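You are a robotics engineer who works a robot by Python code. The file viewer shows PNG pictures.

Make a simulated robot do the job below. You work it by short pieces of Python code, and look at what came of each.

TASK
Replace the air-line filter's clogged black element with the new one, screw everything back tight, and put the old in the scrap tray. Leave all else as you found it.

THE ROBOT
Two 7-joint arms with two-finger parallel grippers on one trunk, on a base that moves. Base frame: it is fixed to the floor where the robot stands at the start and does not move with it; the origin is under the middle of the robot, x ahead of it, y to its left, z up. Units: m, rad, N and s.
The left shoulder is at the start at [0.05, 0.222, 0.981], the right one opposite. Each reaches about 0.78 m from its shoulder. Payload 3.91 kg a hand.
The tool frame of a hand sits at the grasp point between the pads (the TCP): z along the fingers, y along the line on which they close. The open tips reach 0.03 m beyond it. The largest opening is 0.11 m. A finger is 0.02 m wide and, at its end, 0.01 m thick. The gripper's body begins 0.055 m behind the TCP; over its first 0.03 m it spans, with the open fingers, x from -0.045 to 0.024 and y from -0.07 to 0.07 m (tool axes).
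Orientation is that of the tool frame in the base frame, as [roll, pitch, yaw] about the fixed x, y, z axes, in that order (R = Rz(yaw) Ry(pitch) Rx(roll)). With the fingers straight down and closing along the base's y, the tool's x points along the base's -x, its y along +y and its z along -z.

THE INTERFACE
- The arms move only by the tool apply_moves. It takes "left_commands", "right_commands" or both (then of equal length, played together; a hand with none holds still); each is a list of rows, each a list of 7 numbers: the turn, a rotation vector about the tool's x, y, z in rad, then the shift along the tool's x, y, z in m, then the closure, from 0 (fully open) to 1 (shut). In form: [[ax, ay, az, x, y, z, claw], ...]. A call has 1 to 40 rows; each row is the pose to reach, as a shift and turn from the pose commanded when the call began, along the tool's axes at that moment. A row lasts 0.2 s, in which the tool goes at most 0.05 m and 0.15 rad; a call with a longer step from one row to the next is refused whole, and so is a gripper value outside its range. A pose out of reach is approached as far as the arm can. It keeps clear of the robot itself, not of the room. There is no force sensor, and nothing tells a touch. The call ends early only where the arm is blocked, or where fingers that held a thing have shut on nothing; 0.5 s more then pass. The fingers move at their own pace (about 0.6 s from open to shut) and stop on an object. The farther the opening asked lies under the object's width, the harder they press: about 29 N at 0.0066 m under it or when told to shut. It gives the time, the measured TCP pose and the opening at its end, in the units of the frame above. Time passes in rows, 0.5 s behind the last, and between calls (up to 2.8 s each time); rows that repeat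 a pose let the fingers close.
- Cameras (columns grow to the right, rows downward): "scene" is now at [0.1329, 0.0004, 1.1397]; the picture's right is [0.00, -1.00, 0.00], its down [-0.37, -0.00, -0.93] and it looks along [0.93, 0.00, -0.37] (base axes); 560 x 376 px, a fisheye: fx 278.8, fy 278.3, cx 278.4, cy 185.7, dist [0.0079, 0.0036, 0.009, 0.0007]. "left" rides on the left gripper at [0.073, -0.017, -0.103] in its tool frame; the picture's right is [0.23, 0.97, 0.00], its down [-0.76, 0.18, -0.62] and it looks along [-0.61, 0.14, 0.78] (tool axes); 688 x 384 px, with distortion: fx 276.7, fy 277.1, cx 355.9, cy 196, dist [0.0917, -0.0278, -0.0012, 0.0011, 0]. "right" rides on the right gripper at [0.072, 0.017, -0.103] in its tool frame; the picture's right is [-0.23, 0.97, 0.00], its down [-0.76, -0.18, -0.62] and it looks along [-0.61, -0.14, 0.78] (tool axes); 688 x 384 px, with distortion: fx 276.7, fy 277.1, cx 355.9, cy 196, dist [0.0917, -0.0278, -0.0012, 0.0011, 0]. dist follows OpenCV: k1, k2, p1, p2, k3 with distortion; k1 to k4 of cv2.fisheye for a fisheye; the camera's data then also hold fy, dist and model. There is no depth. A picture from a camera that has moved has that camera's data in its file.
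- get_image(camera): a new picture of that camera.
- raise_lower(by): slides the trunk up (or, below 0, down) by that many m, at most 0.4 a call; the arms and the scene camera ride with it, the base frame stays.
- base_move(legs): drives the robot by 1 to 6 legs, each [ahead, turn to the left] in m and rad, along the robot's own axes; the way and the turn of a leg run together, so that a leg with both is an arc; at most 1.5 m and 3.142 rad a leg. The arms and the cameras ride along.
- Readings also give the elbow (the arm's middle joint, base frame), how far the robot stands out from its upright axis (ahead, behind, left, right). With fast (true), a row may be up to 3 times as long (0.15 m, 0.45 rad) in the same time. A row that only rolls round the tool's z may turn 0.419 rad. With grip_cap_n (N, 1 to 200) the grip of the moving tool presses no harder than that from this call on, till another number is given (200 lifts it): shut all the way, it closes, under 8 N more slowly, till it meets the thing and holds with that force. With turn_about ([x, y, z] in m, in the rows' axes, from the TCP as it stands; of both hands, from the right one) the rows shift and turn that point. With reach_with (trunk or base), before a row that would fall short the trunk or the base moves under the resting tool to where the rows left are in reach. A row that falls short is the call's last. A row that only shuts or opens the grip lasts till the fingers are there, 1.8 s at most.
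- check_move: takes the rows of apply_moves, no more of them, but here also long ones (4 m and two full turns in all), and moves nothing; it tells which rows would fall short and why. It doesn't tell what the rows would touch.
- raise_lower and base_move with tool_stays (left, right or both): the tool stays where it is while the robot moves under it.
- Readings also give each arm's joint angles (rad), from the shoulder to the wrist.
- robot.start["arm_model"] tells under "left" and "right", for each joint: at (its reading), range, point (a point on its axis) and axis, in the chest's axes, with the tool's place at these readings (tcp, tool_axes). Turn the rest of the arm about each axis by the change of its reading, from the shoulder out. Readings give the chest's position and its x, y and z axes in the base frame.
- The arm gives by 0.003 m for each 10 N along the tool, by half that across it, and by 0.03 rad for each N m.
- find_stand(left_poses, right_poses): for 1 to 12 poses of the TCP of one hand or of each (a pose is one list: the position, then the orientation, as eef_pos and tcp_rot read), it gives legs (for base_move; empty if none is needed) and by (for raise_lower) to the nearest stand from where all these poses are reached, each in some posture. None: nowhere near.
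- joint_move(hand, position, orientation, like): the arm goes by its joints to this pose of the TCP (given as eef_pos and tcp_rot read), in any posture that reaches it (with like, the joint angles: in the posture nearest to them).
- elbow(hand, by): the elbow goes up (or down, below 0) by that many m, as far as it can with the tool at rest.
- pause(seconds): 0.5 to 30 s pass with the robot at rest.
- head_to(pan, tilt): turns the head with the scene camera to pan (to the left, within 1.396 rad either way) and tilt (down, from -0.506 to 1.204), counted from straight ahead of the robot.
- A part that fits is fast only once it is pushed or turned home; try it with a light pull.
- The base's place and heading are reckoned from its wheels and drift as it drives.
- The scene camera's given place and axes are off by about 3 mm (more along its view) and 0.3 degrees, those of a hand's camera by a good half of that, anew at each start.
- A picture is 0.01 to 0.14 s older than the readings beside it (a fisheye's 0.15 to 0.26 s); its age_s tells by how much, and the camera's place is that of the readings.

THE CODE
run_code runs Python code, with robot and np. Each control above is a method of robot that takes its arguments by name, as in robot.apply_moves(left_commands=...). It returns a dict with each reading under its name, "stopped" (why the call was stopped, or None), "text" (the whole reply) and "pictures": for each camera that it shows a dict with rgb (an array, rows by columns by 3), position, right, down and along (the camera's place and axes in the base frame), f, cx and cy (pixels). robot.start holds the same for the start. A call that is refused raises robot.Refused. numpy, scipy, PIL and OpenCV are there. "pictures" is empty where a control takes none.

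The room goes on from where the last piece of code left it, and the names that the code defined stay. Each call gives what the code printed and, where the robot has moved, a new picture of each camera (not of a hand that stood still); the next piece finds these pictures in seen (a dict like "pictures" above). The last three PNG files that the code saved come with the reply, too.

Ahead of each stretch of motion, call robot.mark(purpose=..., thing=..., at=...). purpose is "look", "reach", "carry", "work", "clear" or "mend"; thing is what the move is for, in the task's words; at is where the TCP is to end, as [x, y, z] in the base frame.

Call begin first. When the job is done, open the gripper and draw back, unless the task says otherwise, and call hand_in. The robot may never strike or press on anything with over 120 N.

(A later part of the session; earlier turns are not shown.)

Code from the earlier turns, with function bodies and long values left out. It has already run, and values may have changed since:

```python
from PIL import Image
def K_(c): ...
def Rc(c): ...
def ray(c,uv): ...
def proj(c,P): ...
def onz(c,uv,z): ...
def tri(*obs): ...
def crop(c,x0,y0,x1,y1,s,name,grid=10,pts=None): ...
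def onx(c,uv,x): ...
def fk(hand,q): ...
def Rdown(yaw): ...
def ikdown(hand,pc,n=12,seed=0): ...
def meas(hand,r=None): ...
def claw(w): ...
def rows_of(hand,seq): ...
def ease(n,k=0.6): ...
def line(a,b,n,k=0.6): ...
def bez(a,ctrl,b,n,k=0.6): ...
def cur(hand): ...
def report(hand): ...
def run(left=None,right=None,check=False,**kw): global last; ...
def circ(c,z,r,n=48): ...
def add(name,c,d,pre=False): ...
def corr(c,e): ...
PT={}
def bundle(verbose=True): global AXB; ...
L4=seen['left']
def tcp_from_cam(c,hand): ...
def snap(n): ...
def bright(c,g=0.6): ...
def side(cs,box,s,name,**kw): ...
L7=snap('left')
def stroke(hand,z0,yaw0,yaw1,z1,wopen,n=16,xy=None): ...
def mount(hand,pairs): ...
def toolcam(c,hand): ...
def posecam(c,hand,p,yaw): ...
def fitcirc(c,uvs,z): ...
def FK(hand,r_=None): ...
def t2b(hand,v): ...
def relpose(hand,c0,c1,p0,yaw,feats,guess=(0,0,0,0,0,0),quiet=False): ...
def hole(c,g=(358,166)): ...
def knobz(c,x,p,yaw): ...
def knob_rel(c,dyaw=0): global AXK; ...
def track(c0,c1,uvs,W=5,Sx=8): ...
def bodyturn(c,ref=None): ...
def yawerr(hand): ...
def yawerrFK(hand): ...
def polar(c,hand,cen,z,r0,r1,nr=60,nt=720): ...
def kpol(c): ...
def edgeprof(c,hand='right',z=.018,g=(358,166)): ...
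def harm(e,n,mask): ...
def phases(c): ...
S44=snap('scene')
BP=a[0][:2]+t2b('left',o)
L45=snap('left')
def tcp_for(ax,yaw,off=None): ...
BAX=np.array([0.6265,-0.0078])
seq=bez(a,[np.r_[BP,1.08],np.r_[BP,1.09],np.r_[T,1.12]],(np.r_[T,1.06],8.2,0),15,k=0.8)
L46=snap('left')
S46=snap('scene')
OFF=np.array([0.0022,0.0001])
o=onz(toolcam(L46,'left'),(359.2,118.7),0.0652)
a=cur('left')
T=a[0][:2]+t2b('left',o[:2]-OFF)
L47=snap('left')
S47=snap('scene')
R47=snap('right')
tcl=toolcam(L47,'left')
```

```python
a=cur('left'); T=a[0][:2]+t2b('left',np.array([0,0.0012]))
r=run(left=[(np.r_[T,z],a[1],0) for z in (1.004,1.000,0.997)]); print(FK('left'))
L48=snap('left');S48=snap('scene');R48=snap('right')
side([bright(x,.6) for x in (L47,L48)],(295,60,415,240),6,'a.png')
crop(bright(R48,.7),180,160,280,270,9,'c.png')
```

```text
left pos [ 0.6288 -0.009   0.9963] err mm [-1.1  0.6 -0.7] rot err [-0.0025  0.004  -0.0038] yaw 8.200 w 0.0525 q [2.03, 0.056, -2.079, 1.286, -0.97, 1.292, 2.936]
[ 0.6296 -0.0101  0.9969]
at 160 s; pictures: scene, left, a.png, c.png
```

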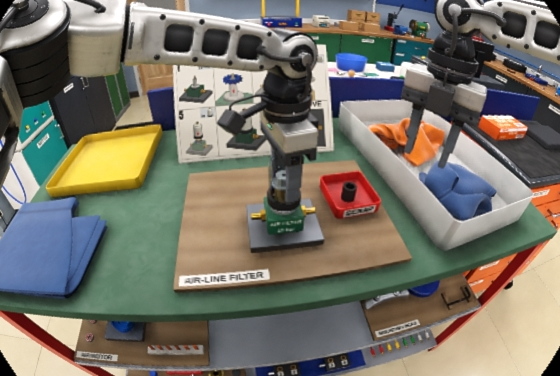

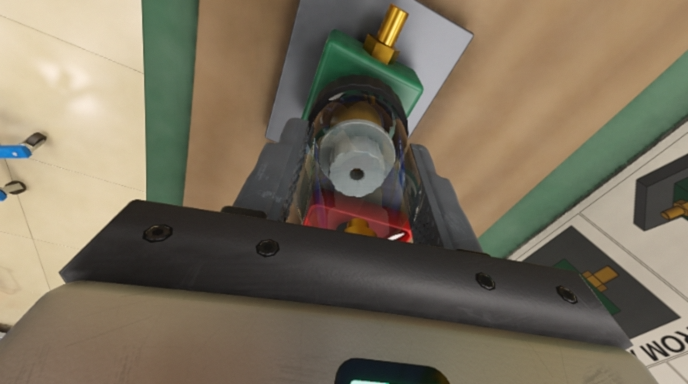

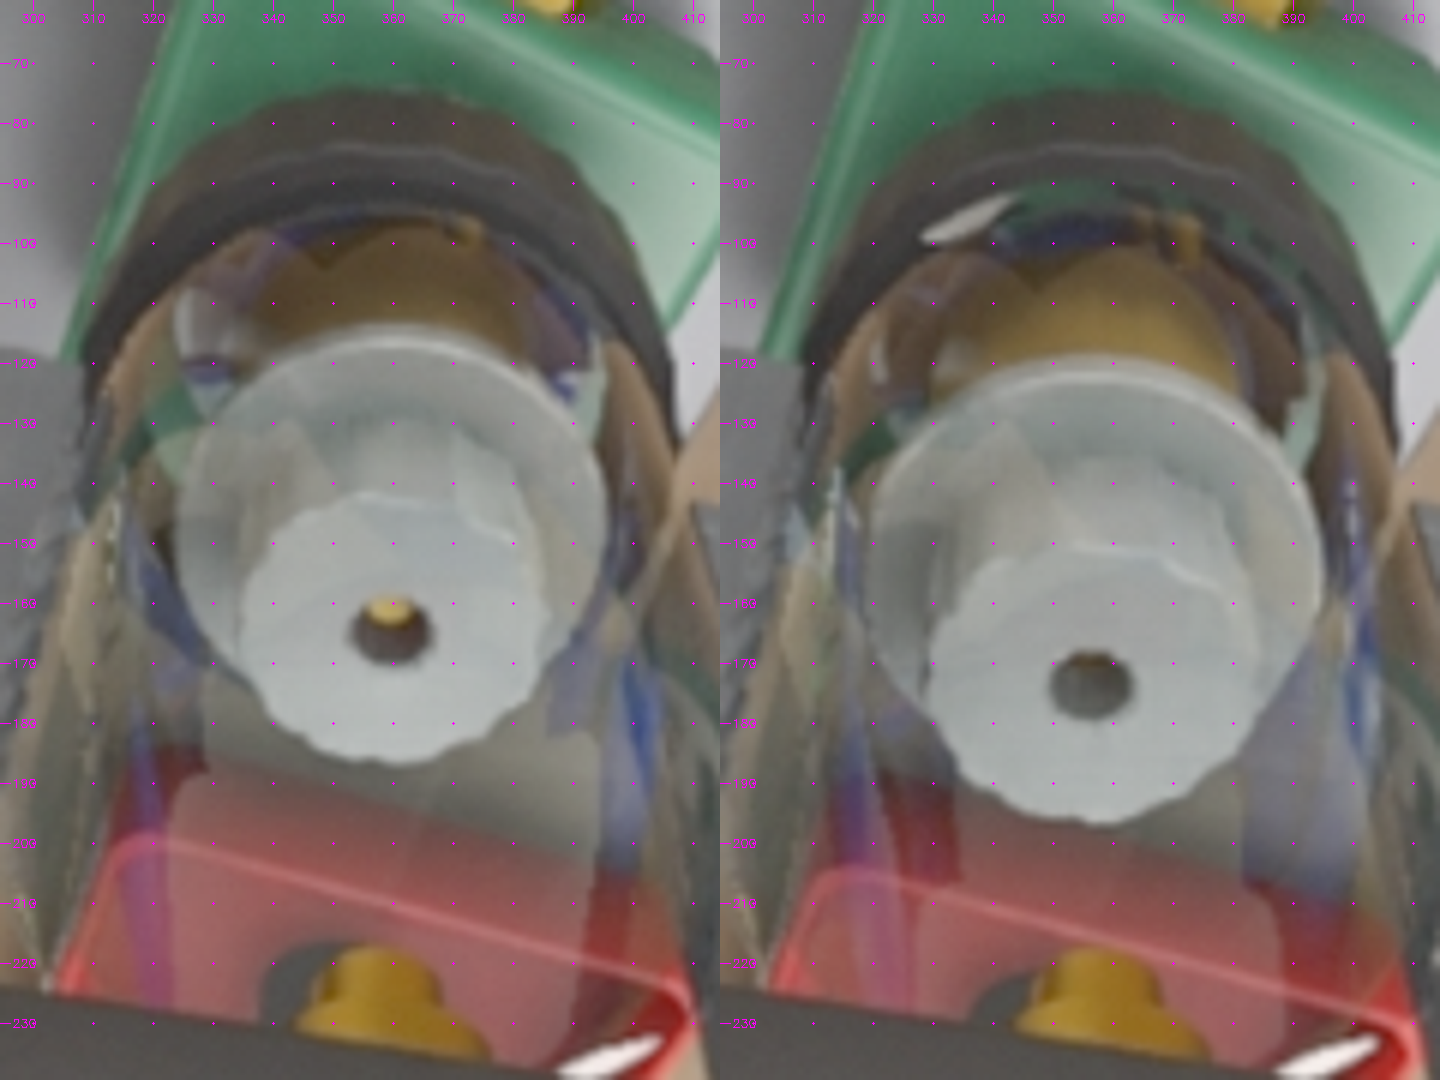

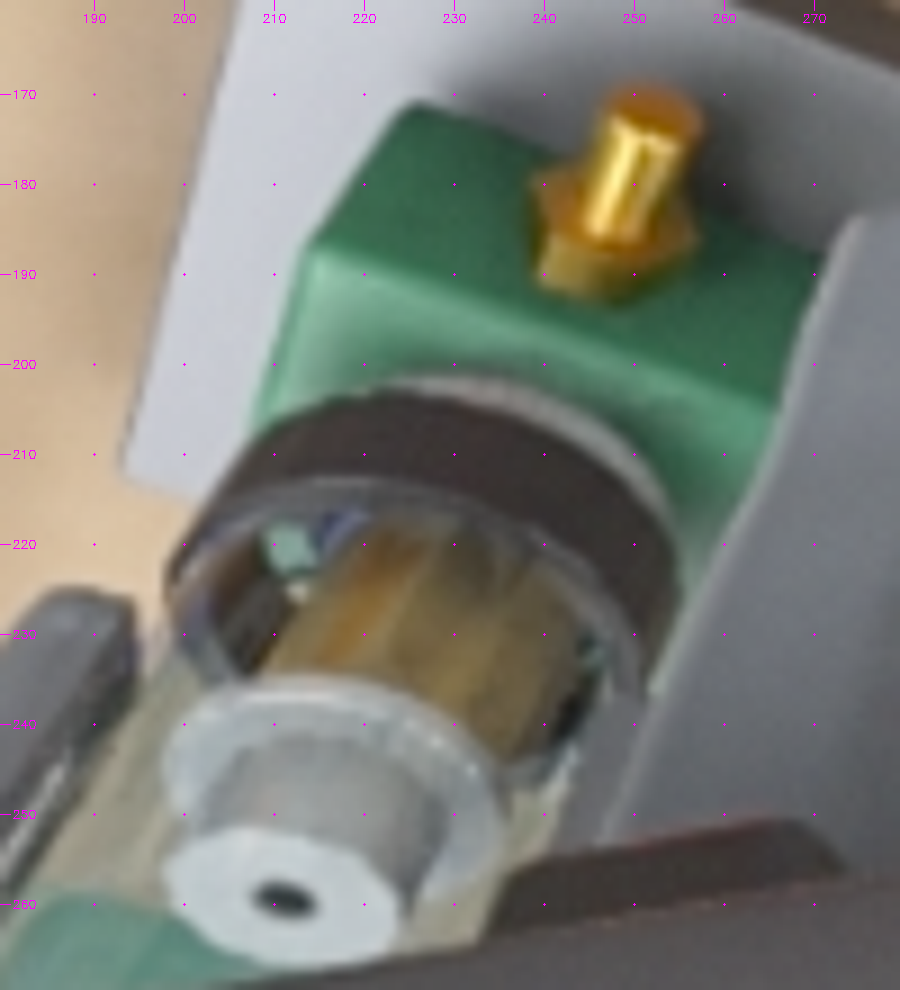

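```python
FL=[(271,133,.888),(470,35,.888),(398,12,.91),(381,50,.915),(336,32,.89),(420,86,.929),(592,268,.89),(665,208,.90),(628,171,.885),(533,224,.87),(386,21,.91)]
p47=np.array([0.628,-0.0095,1.006])
x=relpose('left',L47,L48,p47,8.2,FL,(0.001,0,-.01,0,0,0))
zk=0.0105+x[2]; o=onz(tcl,(356.4,173.6),zk); print(o, t2b('left',o[:2]-OFF))
side([L48],(248,122,288,157),14,'a.png'); side([L48],(450,15,490,50),14,'b.png')
```

```text
shift mm [  2.47  -1.52 -11.59] rot [ 0.0109 -0.0008  0.0004] rms 1.23 n 10
[ 0.0049 -0.001  -0.0011] [-0.002   0.0021]
at 160 s; pictures: a.png, b.png
```

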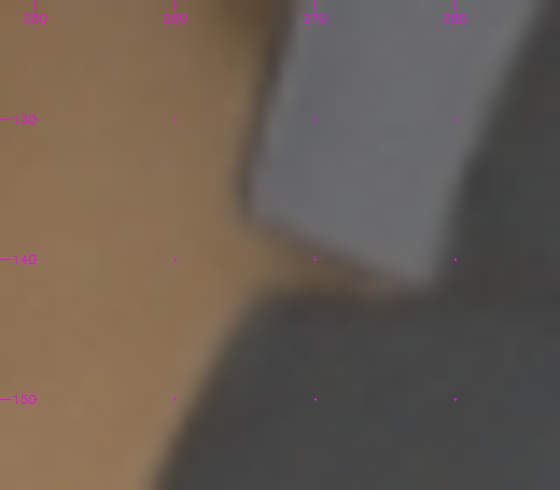

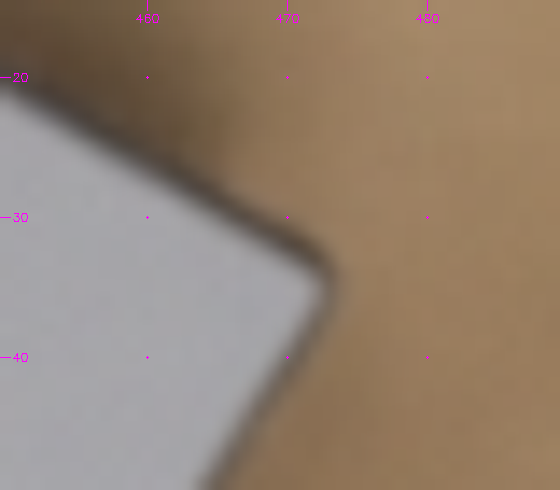

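```python
from scipy.optimize import brentq
def platefit(a,b,hole_uv,D=0.1662):
    z=brentq(lambda z:np.linalg.norm(onz(tcl,a,z)-onz(tcl,b,z))-D,0.05,0.25); m=(onz(tcl,a,z)+onz(tcl,b,z))/2
    print('plate',m,'knob',onz(tcl,hole_uv,z-0.107))
platefit((270.5,132.3),(470,35),(359.9,164.6)); platefit((264.8,136.7),(473.2,35.2),(356.4,173.6))
side([L7],(245,125,285,160),14,'a.png'); side([L7],(455,30,495,65),14,'b.png')
side([bright(x,.7) for x in (S44,S48,seen['scene'])],(258,165,308,225),11,'c.png')
```

```text
plate [0.0021 0.0016 0.1184] knob [0.0022 0.0014 0.0114]
plate [ 0.0032 -0.0004  0.1073] knob [ 0.004  -0.0008  0.0003]
at 160 s; pictures: a.png, b.png, c.png
```

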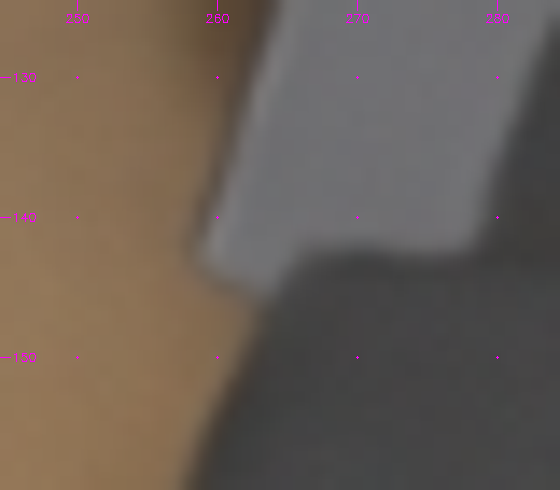

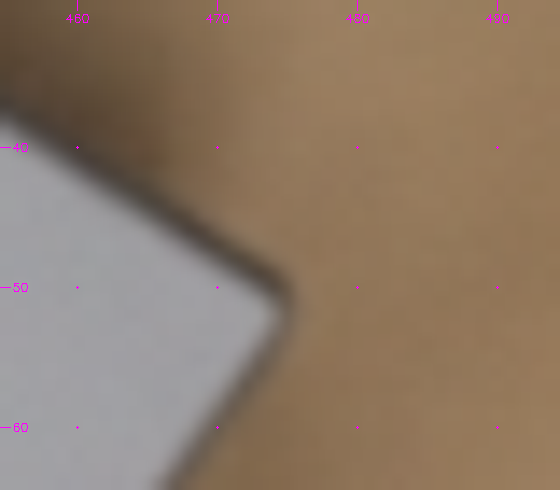

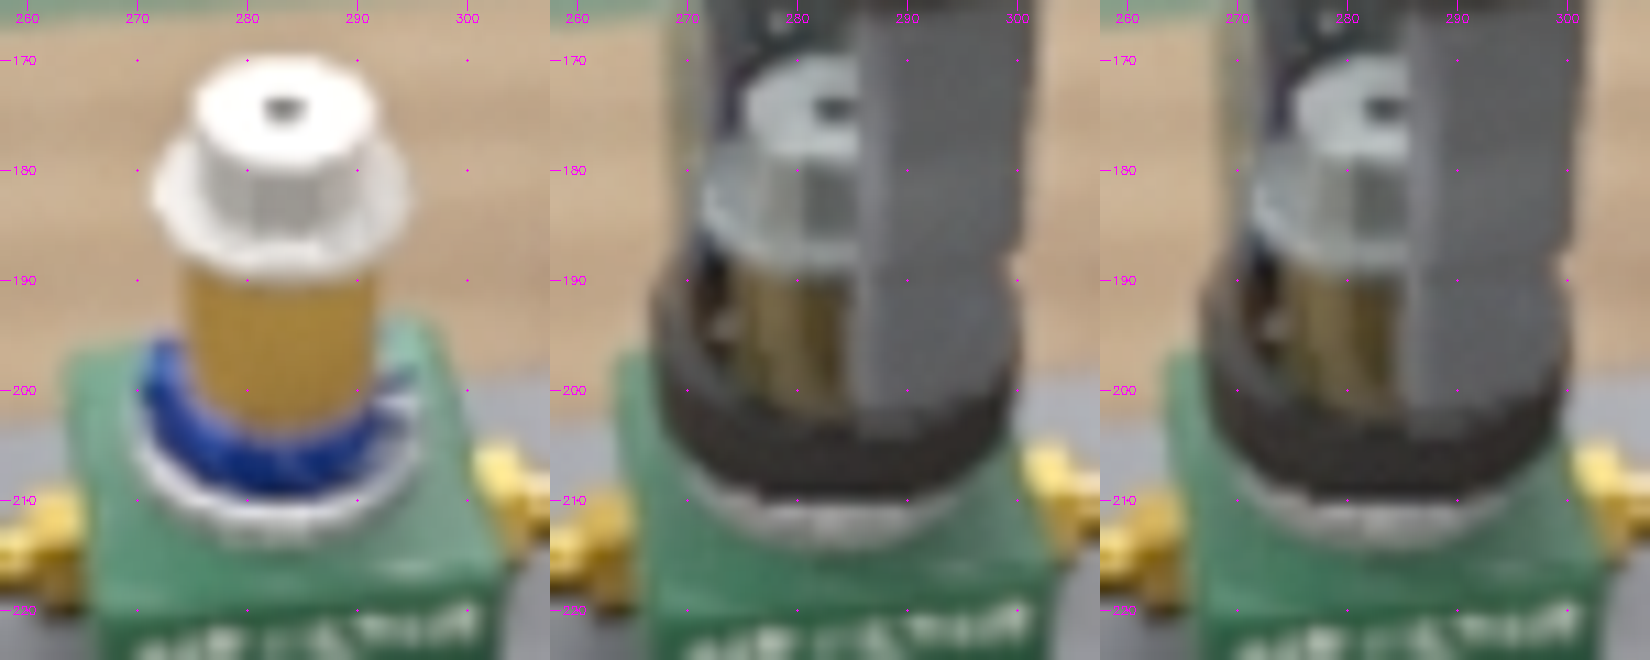

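```python
platefit((258.5,143.3),(475.2,51.2),(356.2,193))
a=cur('left'); T=a[0][:2]+[-0.0009,0.0009]
r=run(left=[(np.r_[T,z],a[1],0) for z in (0.9955,0.9925,0.9903)]); print(FK('left'))
L49=snap('left');S49=snap('scene');R49=snap('right')
d=track(L48,L49,[(265,134),(473,35)]); print(d,hole(L49,(357,181))); platefit(np.array((264.8,136.7))+d[0],np.array((473.2,35.2))+d[1],hole(L49,(357,181)))
side([bright(x,.6) for x in (L48,L49)],(295,60,415,240),6,'a.png')
side([bright(x,.7) for x in (R48,R49)],(180,160,280,270),8,'c.png')
```

```text
plate [-0.0008 -0.0007  0.0973] knob [ 0.0008 -0.0002 -0.0097]
left pos [ 0.6287 -0.0084  0.9909] err mm [-0.3  0.3  0.6] rot err [-0.0006  0.0047 -0.0038] yaw 8.200 w 0.0526 q [2.023, 0.056, -2.086, 1.295, -0.976, 1.279, 2.941]
[ 0.6287 -0.0097  0.9908]
[[-0.875  3.375]
 [ 2.5    4.   ]] [357.2802 183.2747]
plate [0.0023 0.0002 0.1028] knob [ 0.002   0.     -0.0042]
at 161 s; pictures: scene, left, a.png, c.png
```

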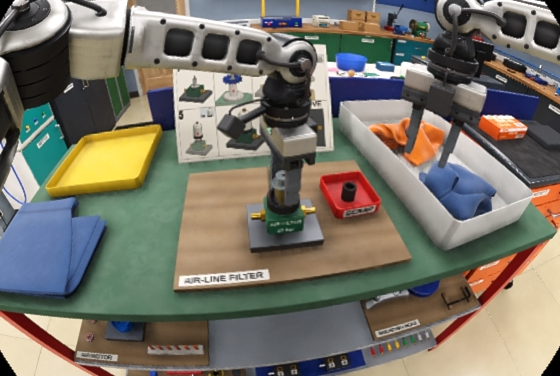

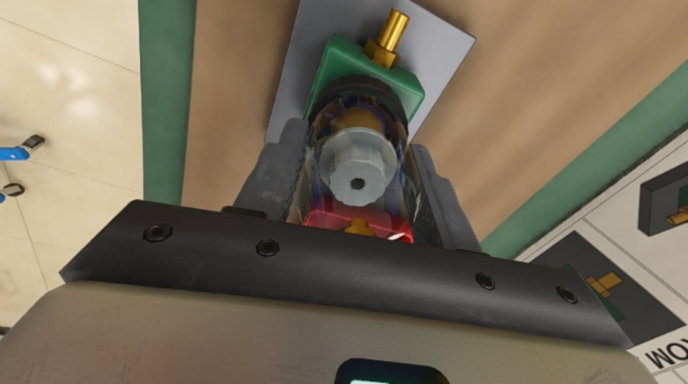

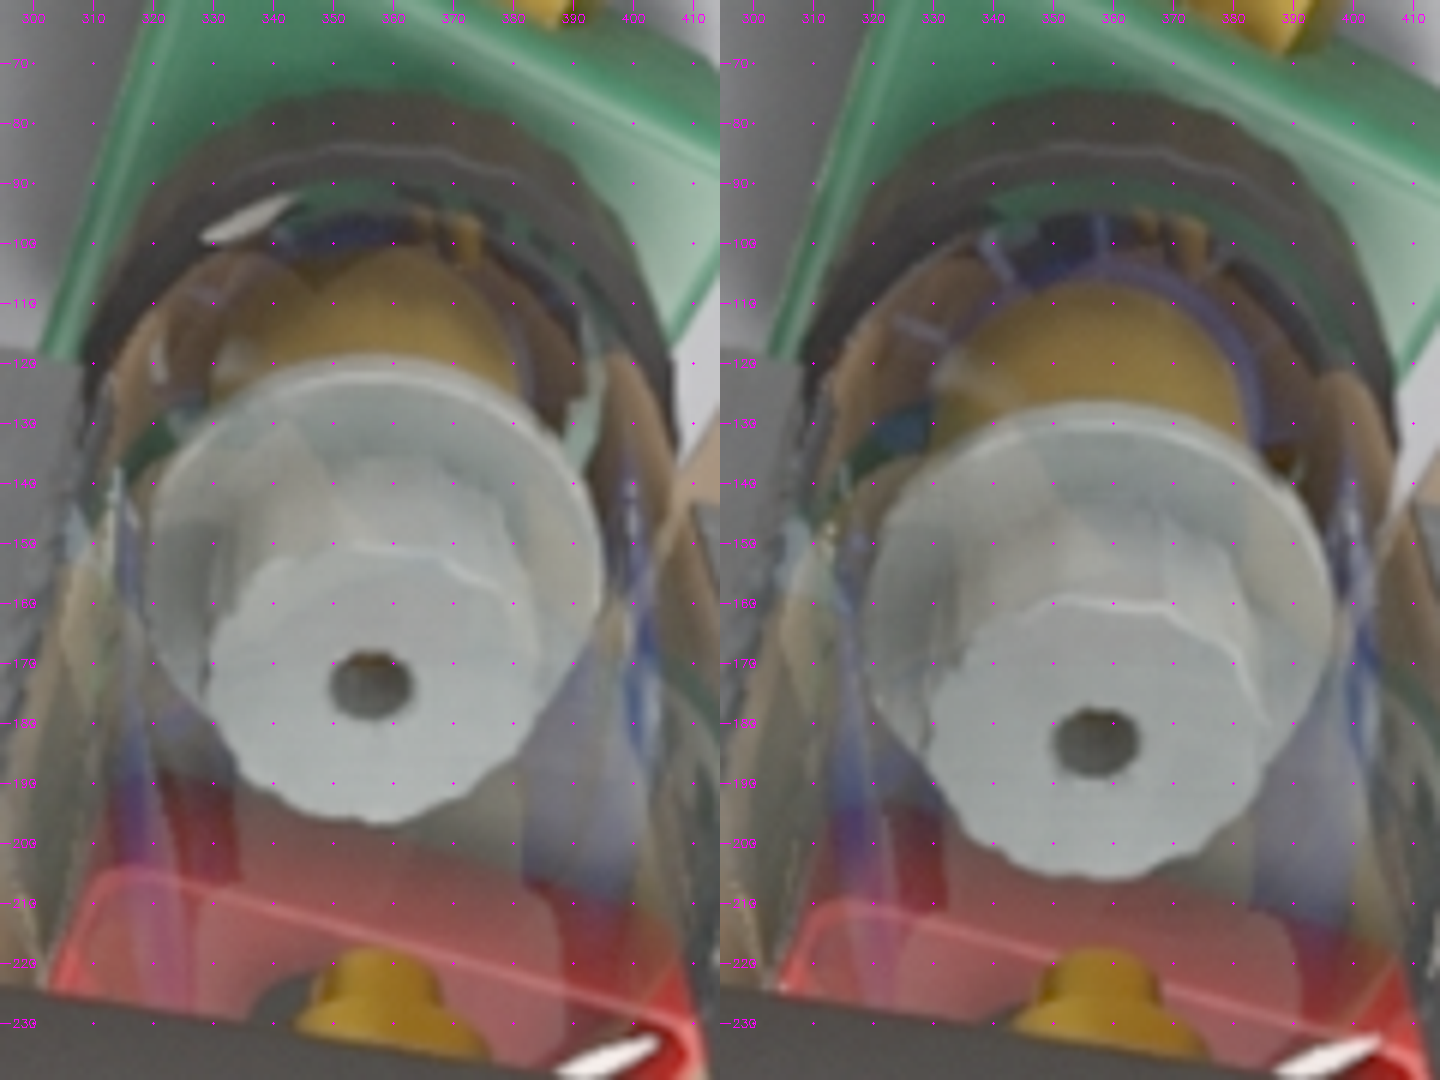

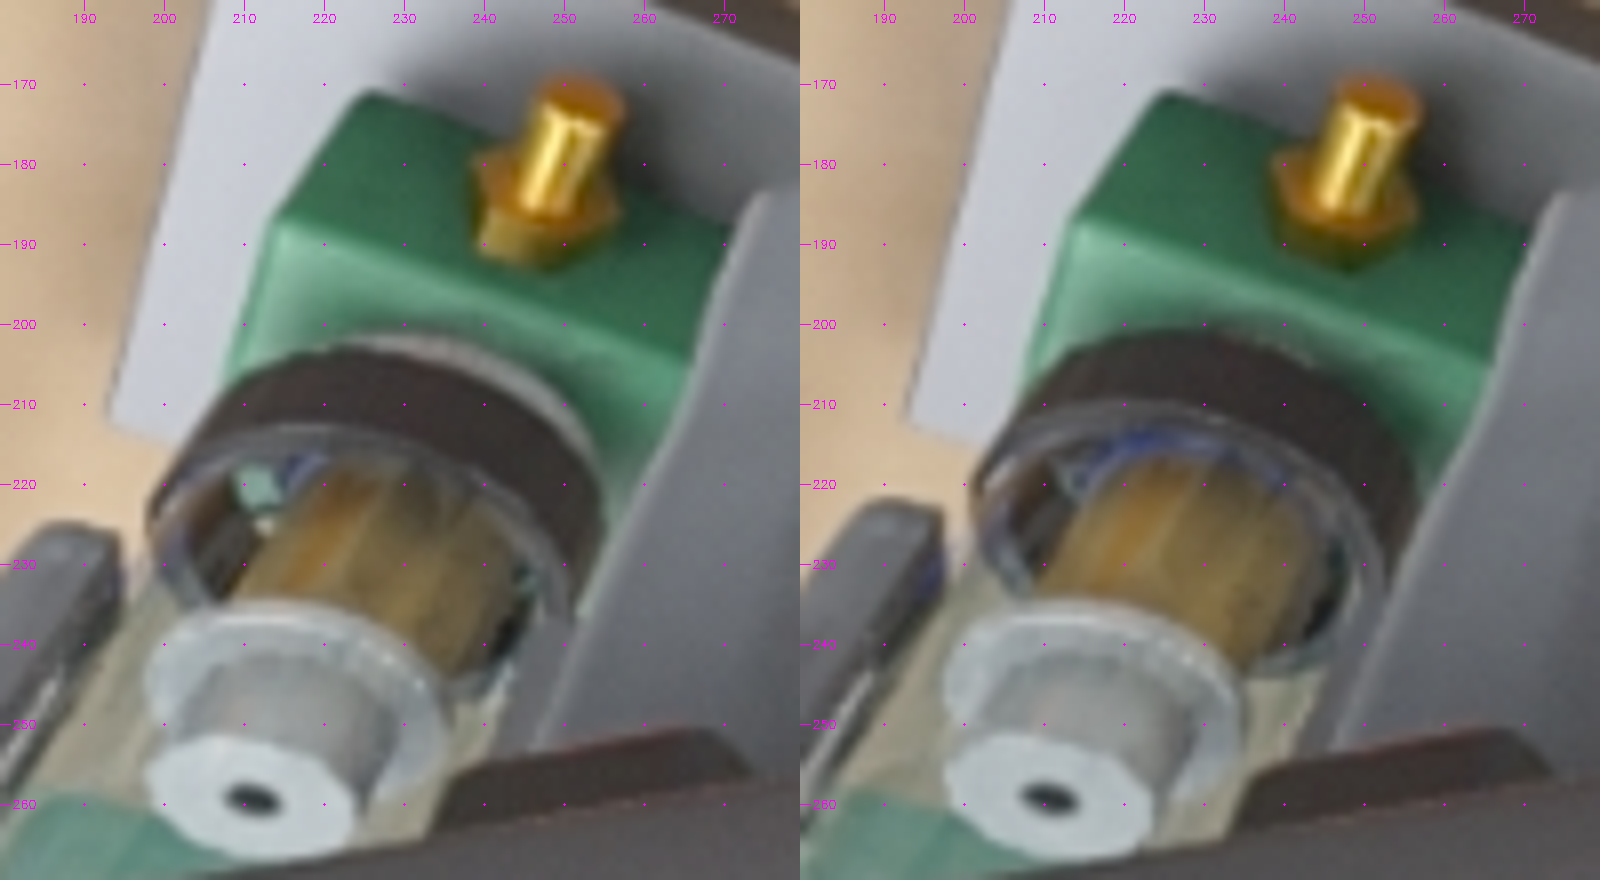

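```python
robot.mark(purpose='work',thing="filter's bowl",at=[0.628,-0.007,0.985])
a=cur('left'); BAX=a[0][:2]+t2b('left',OFF); print(BAX)
Y1=2.42
def arc(n): return [(np.r_[tcp_for(BAX,s[1]),s[0][2]],s[1],0) for s in line(a,(a[0]+[0,0,-0.0018],Y1,0),n,k=0.3)]
try: r=run(left=arc(17))
except robot.Refused as e:
    print('refused',e); r=run(left=[(np.r_[tcp_for(BAX,s[1]),s[0][2]],s[1],0) for s in line(a,(a[0]+[0,0,-0.0018],Y1,0),40,k=0)])
bin_=8.2-Y1; print(FK('left'))
L50=snap('left');S50=snap('scene');R50=snap('right'); bodyturn(S50); print(hole(L50,(357,186)))
side([bright(x,.6) for x in (L4,L49,L50)],(295,60,415,240),5,'a.png')
side([bright(x,.7) for x in (R49,R50)],(180,160,280,270),8,'c.png')
```

```text
[ 0.6283 -0.0066]
left pos [ 0.6297 -0.0084  0.9897] err mm [-0.2 -0.3  1.2] rot err [-0.004   0.0009 -0.    ] yaw 2.420 w 0.0522 q [1.709, 0.147, -1.614, 1.293, -1.429, 1.585, -2.717]
[ 0.6297 -0.0087  0.9888]
body turn -0.019 shift mm [-0.6 -0.3]
[357.332  185.8876]
at 165 s; pictures: scene, left, a.png, c.png
```

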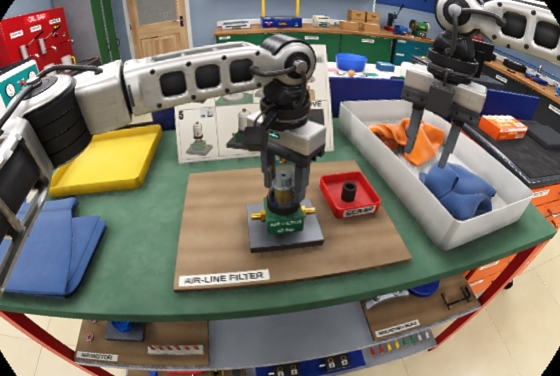

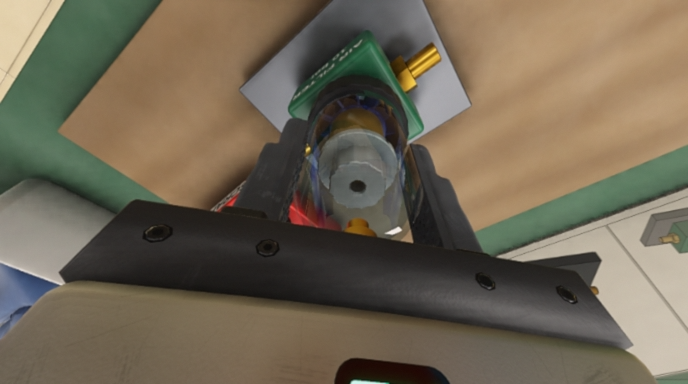

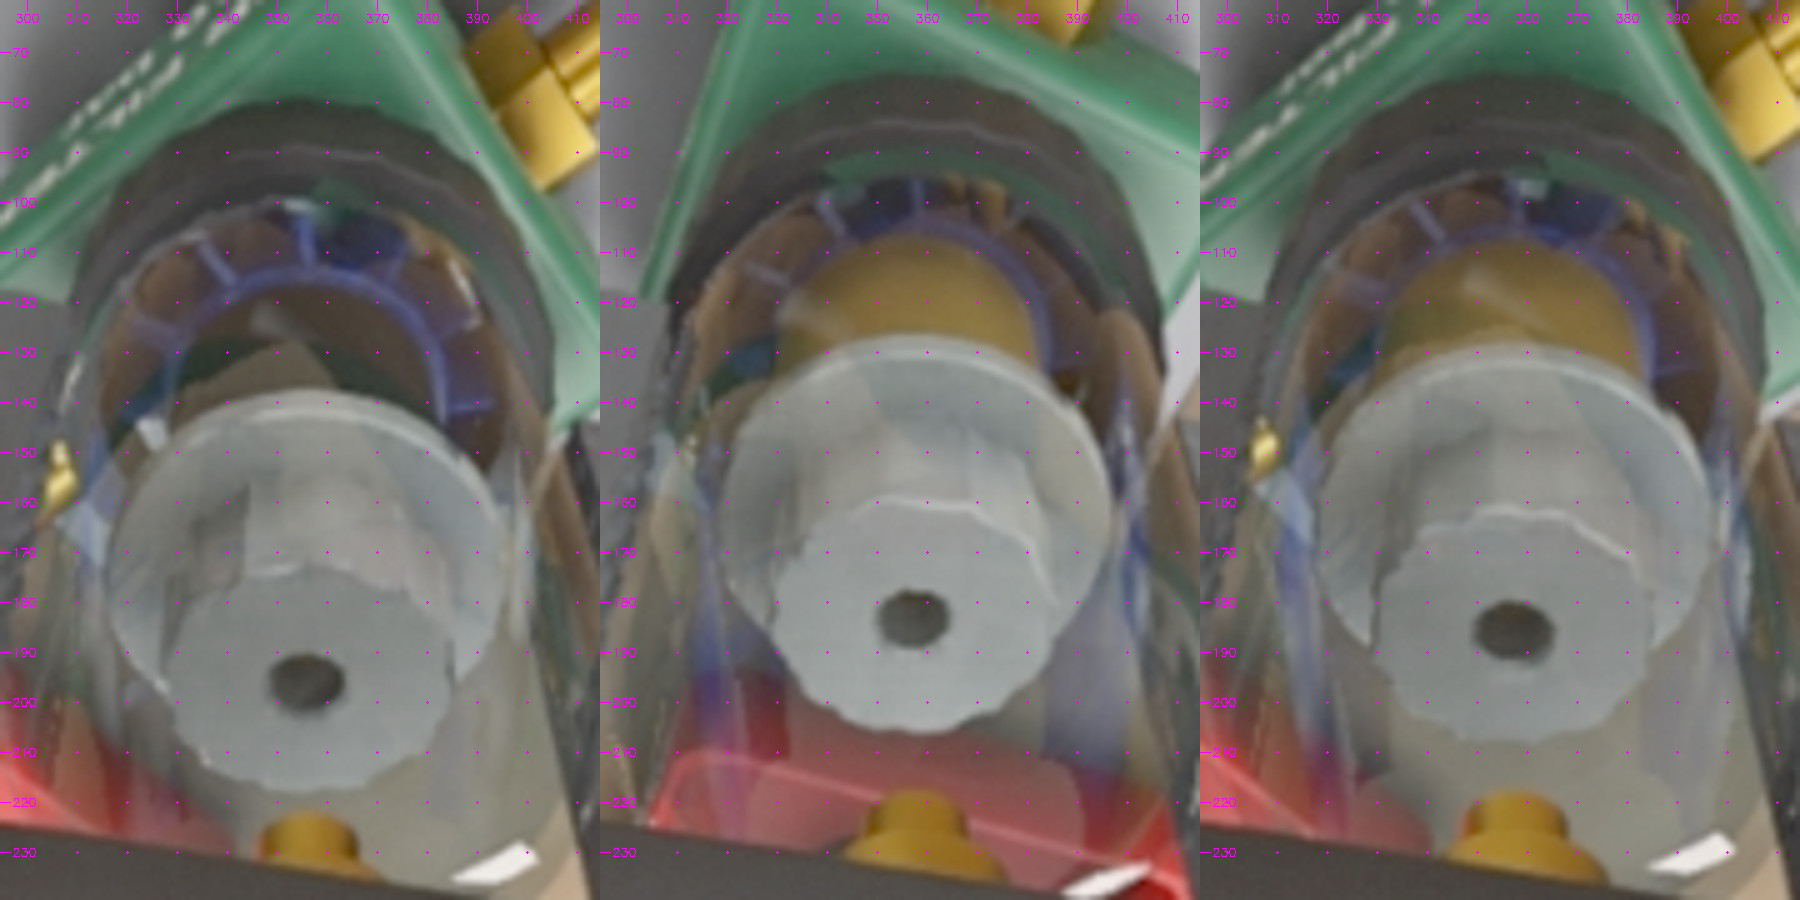

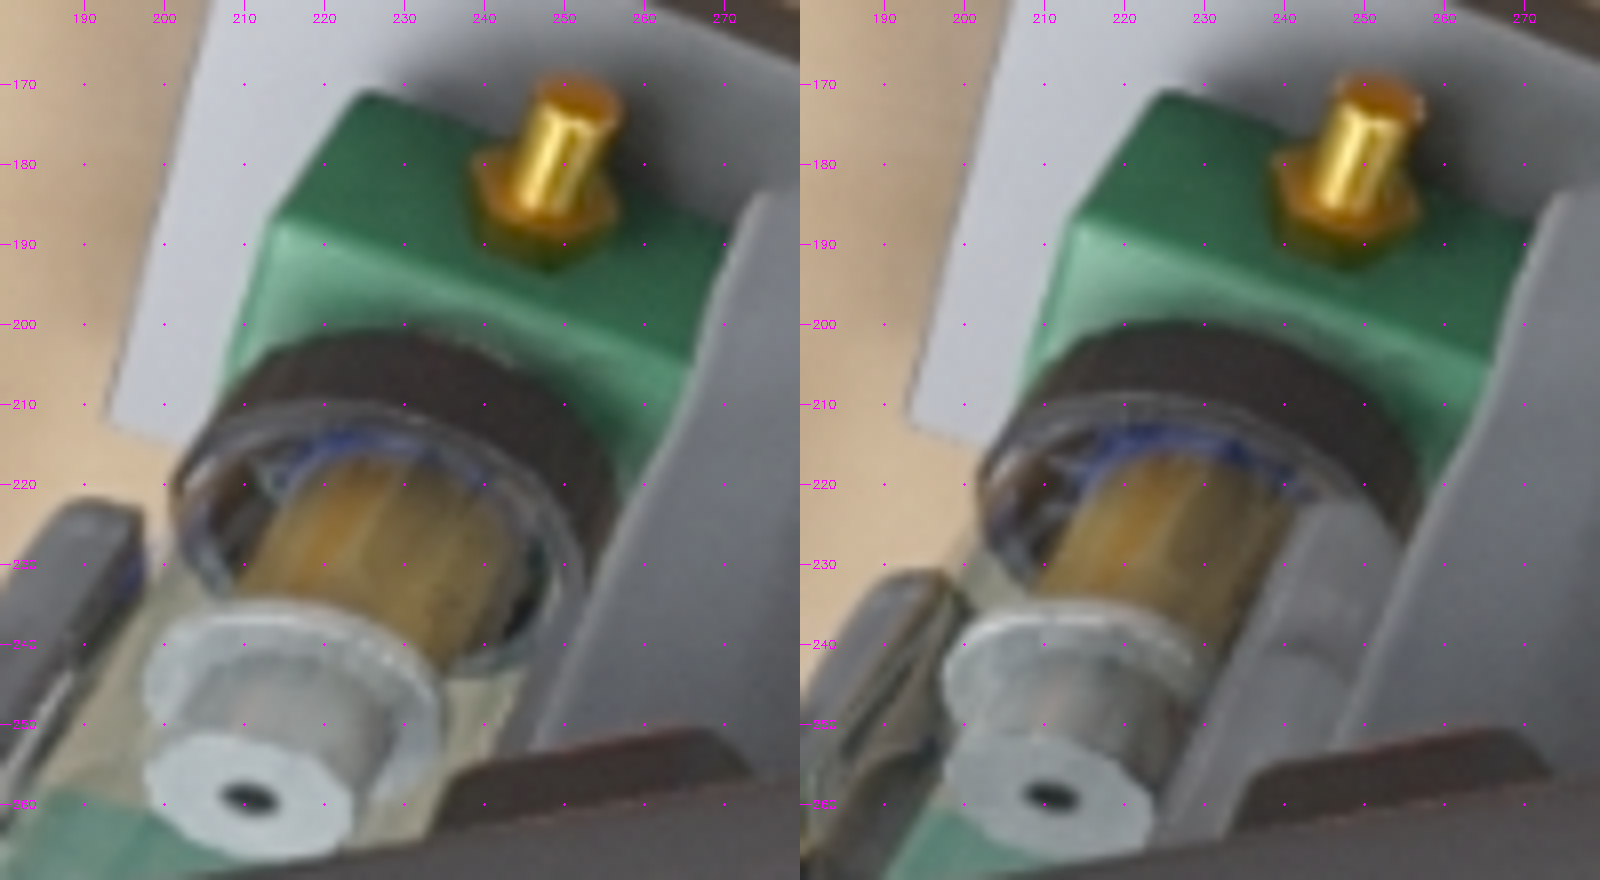

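```python
RC=posecam(R49,'right',(0.6007,-0.2253,1.0791),-0.7)
def bodyturnR(c):
    pc=[(215,135),(194,211)]; d=track(R49,c,pc)-track(R49,c,[(407,86),(76,228),(264,131)]).mean(0)
    A=np.array([onz(RC,u,.888)[:2] for u in pc]); B=np.array([onz(RC,np.array(u)+e,.888)[:2] for u,e in zip(pc,d)])
    a,b=A[1]-A[0],B[1]-B[0]; th=np.arctan2(a[0]*b[1]-a[1]*b[0],a@b); print('body turn (right cam) %.3f'%th,np.round((B-A)*1e3,1).tolist()); return th
bodyturnR(R50)
r=run(left=stroke('left',0.9892,8.2,Y1,0.987,0.068,xy=BAX)); bin_+=8.2-Y1; print(FK('left'))
L51=snap('left');S51=snap('scene');R51=snap('right'); bodyturnR(R51); print(hole(L51,(357,191)))
side([bright(x,.6) for x in (L4,L50,L51)],(295,60,415,240),5,'a.png')
```

```text
body turn (right cam) -0.001 [[-0.0, 0.1], [0.1, 0.2]]
left pos [ 0.6269 -0.007   0.9865] err mm [-1.4 -0.4 -0.5] rot err [ 0.0012 -0.0011 -0.001 ] yaw 2.420 w 0.052 q [1.714, 0.155, -1.63, 1.316, -1.426, 1.573, -2.709]
[ 0.6268 -0.0071  0.9856]
body turn (right cam) -0.001 [[-0.1, -0.1], [-0.1, 0.8]]
[355.9216 194.9936]
at 173 s; pictures: scene, a.png
```

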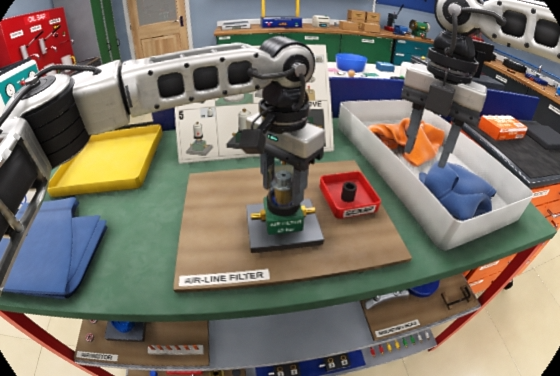

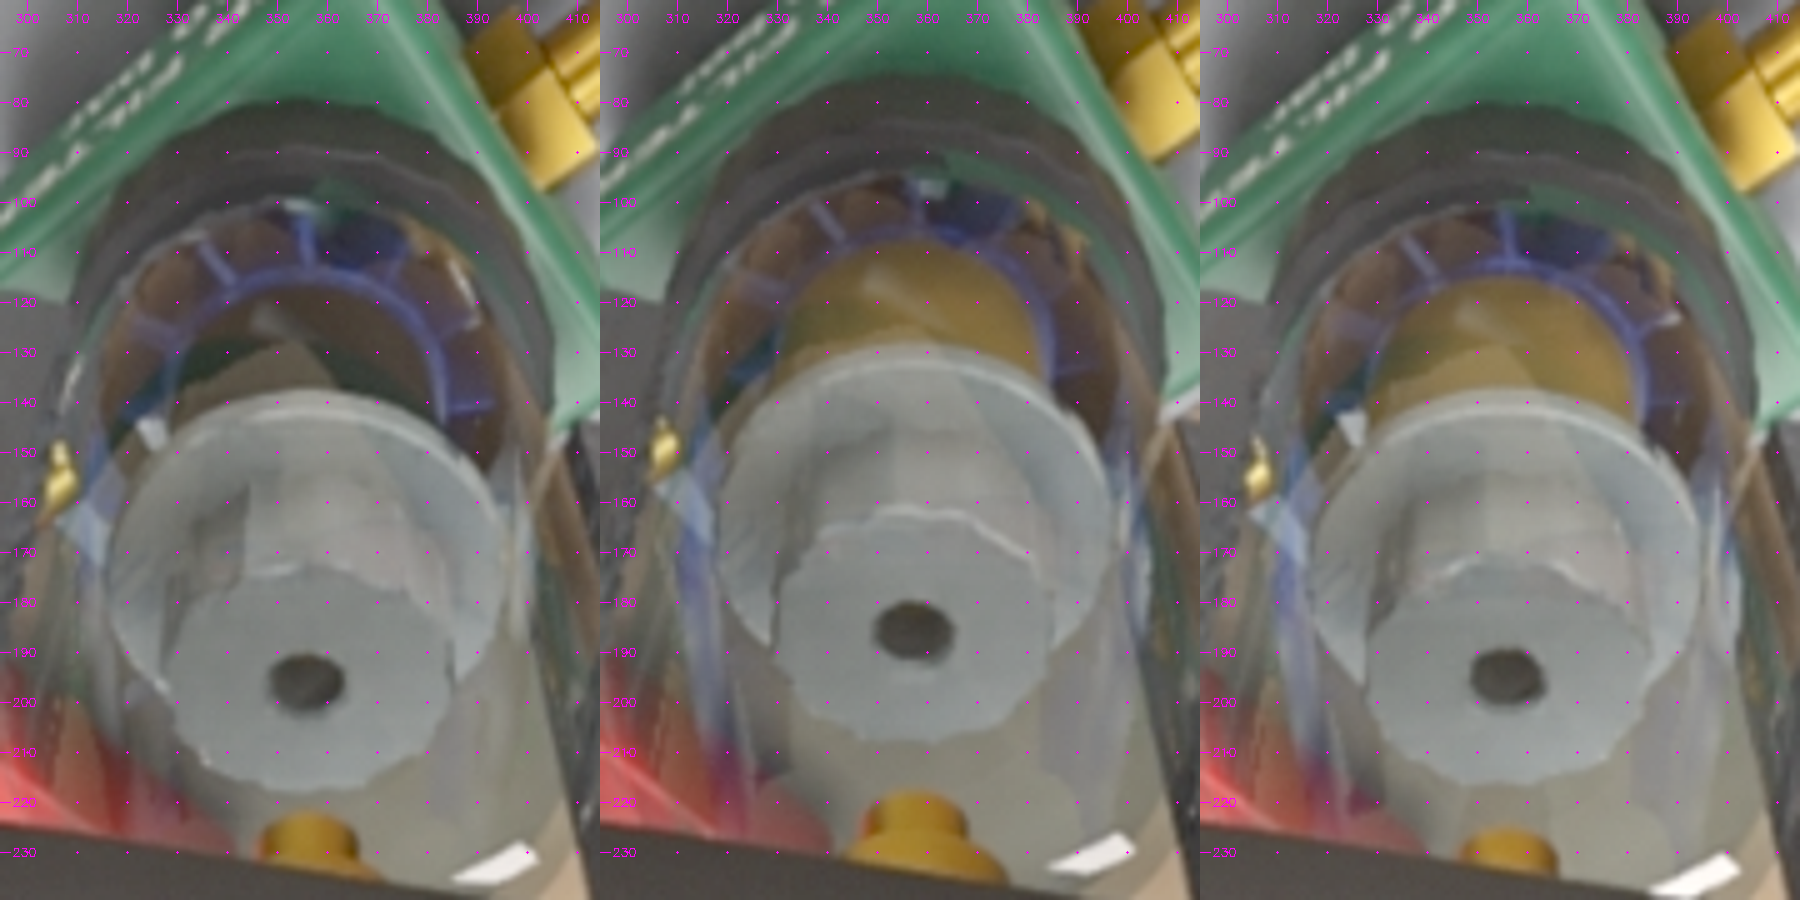

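```python
BAX=np.array([0.6287,-0.0067])
r=run(left=stroke('left',0.9878,8.2,Y1,0.9858,0.068,xy=BAX)); bin_+=8.2-Y1; print(FK('left'))
L52=snap('left');S52=snap('scene');R52=snap('right'); bodyturnR(R52); print(hole(L52,(357,195)),bin_)
side([bright(x,.6) for x in (L4,L51,L52)],(295,60,415,240),5,'a.png')
```

```text
left pos [ 0.6262 -0.0053  0.9851] err mm [-2.5  1.4 -0.7] rot err [ 0.0033 -0.0002 -0.001 ] yaw 2.420 w 0.0518 q [1.71, 0.159, -1.625, 1.319, -1.433, 1.574, -2.709]
[ 0.6274 -0.0061  0.9854]
body turn (right cam) -0.001 [[-0.1, 0.1], [-0.0, 0.5]]
[355.7353 197.1323] 17.339999999999996
at 181 s; pictures: scene, a.png
```

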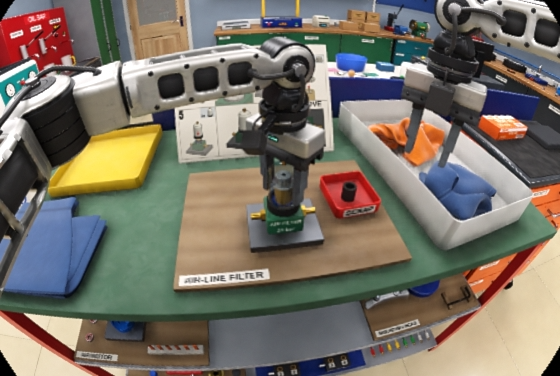

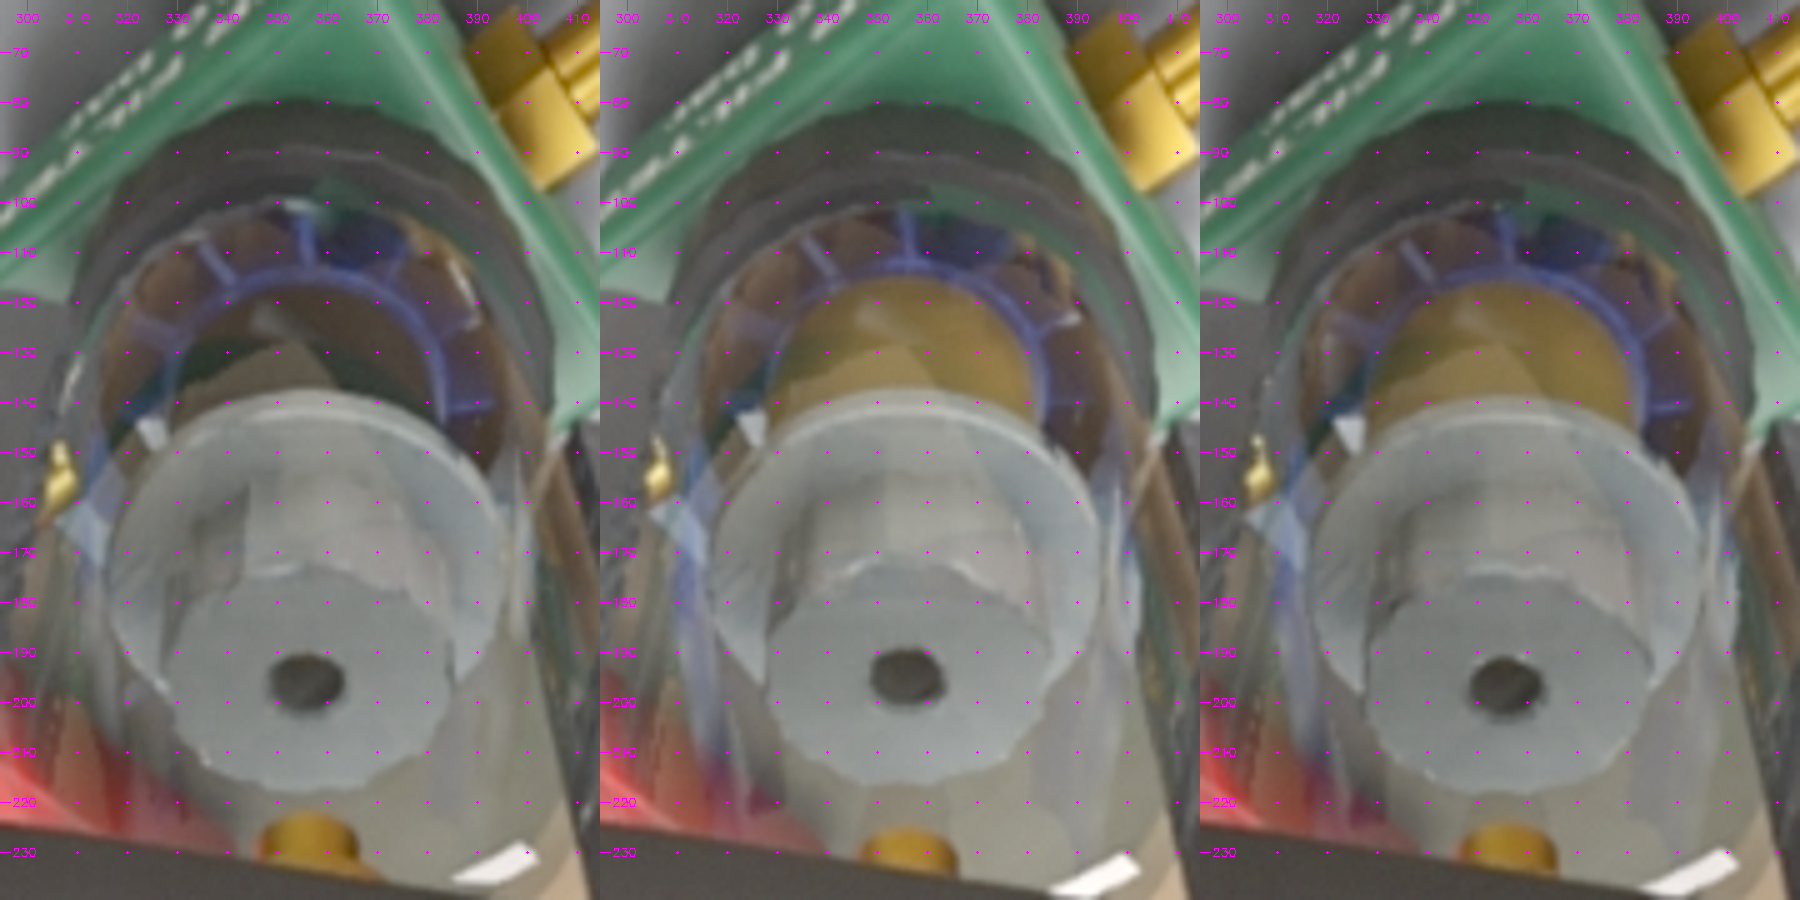

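```python
r=run(left=stroke('left',0.9858,5.6,4.1,0.9835,0.068,xy=BAX)); bin_+=1.5
TB=[snap('left')]; th=bodyturnR(snap('right')); print(bin_,yawerrFK('left'))
for i in range(4):
    if th<-0.015 or yawerr('left')>0.02: break
    a=cur('left'); r=run(left=line(a,(a[0],a[1]-0.2,0),2,k=0)); bin_+=0.2
    TB.append(snap('left')); th=bodyturnR(snap('right')); print(bin_,yawerrFK('left'))
def cpol(c):
    P=polar(bright(c,.5),'left',(-.0008,0),.056,.024,.032,110,2880); return np.hstack([P[:,-700:],P[:,:500]])
Image.fromarray(np.vstack([cpol(c) for c in TB])).save('b.png')
side([bright(x,.6) for x in (L4,TB[0],TB[-1])],(295,60,415,240),5,'a.png')
```

```text
left pos [ 0.6283 -0.0057  0.9834] err mm [-0.4  1.  -0.1] rot err [0.0017 0.0007 0.0072] yaw 4.100 w 0.0518 q [1.758, 0.148, -1.703, 1.309, -1.365, 1.52, -1.035]
body turn (right cam) -0.005 [[-0.0, 0.1], [2.4, -13.8]]
18.839999999999996 0.0046629127439026035
left pos [ 0.6284 -0.0061  0.9842] err mm [-0.3  0.6  0.7] rot err [ 0.0018 -0.001   0.0292] yaw 3.900 w 0.0521 q [1.751, 0.152, -1.693, 1.314, -1.377, 1.527, -1.206]
body turn (right cam) -0.086 [[-6.1, -4.7], [5.1, -3.3]]
19.039999999999996 0.030330414941047015
at 186 s; pictures: scene, left, b.png, a.png
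```

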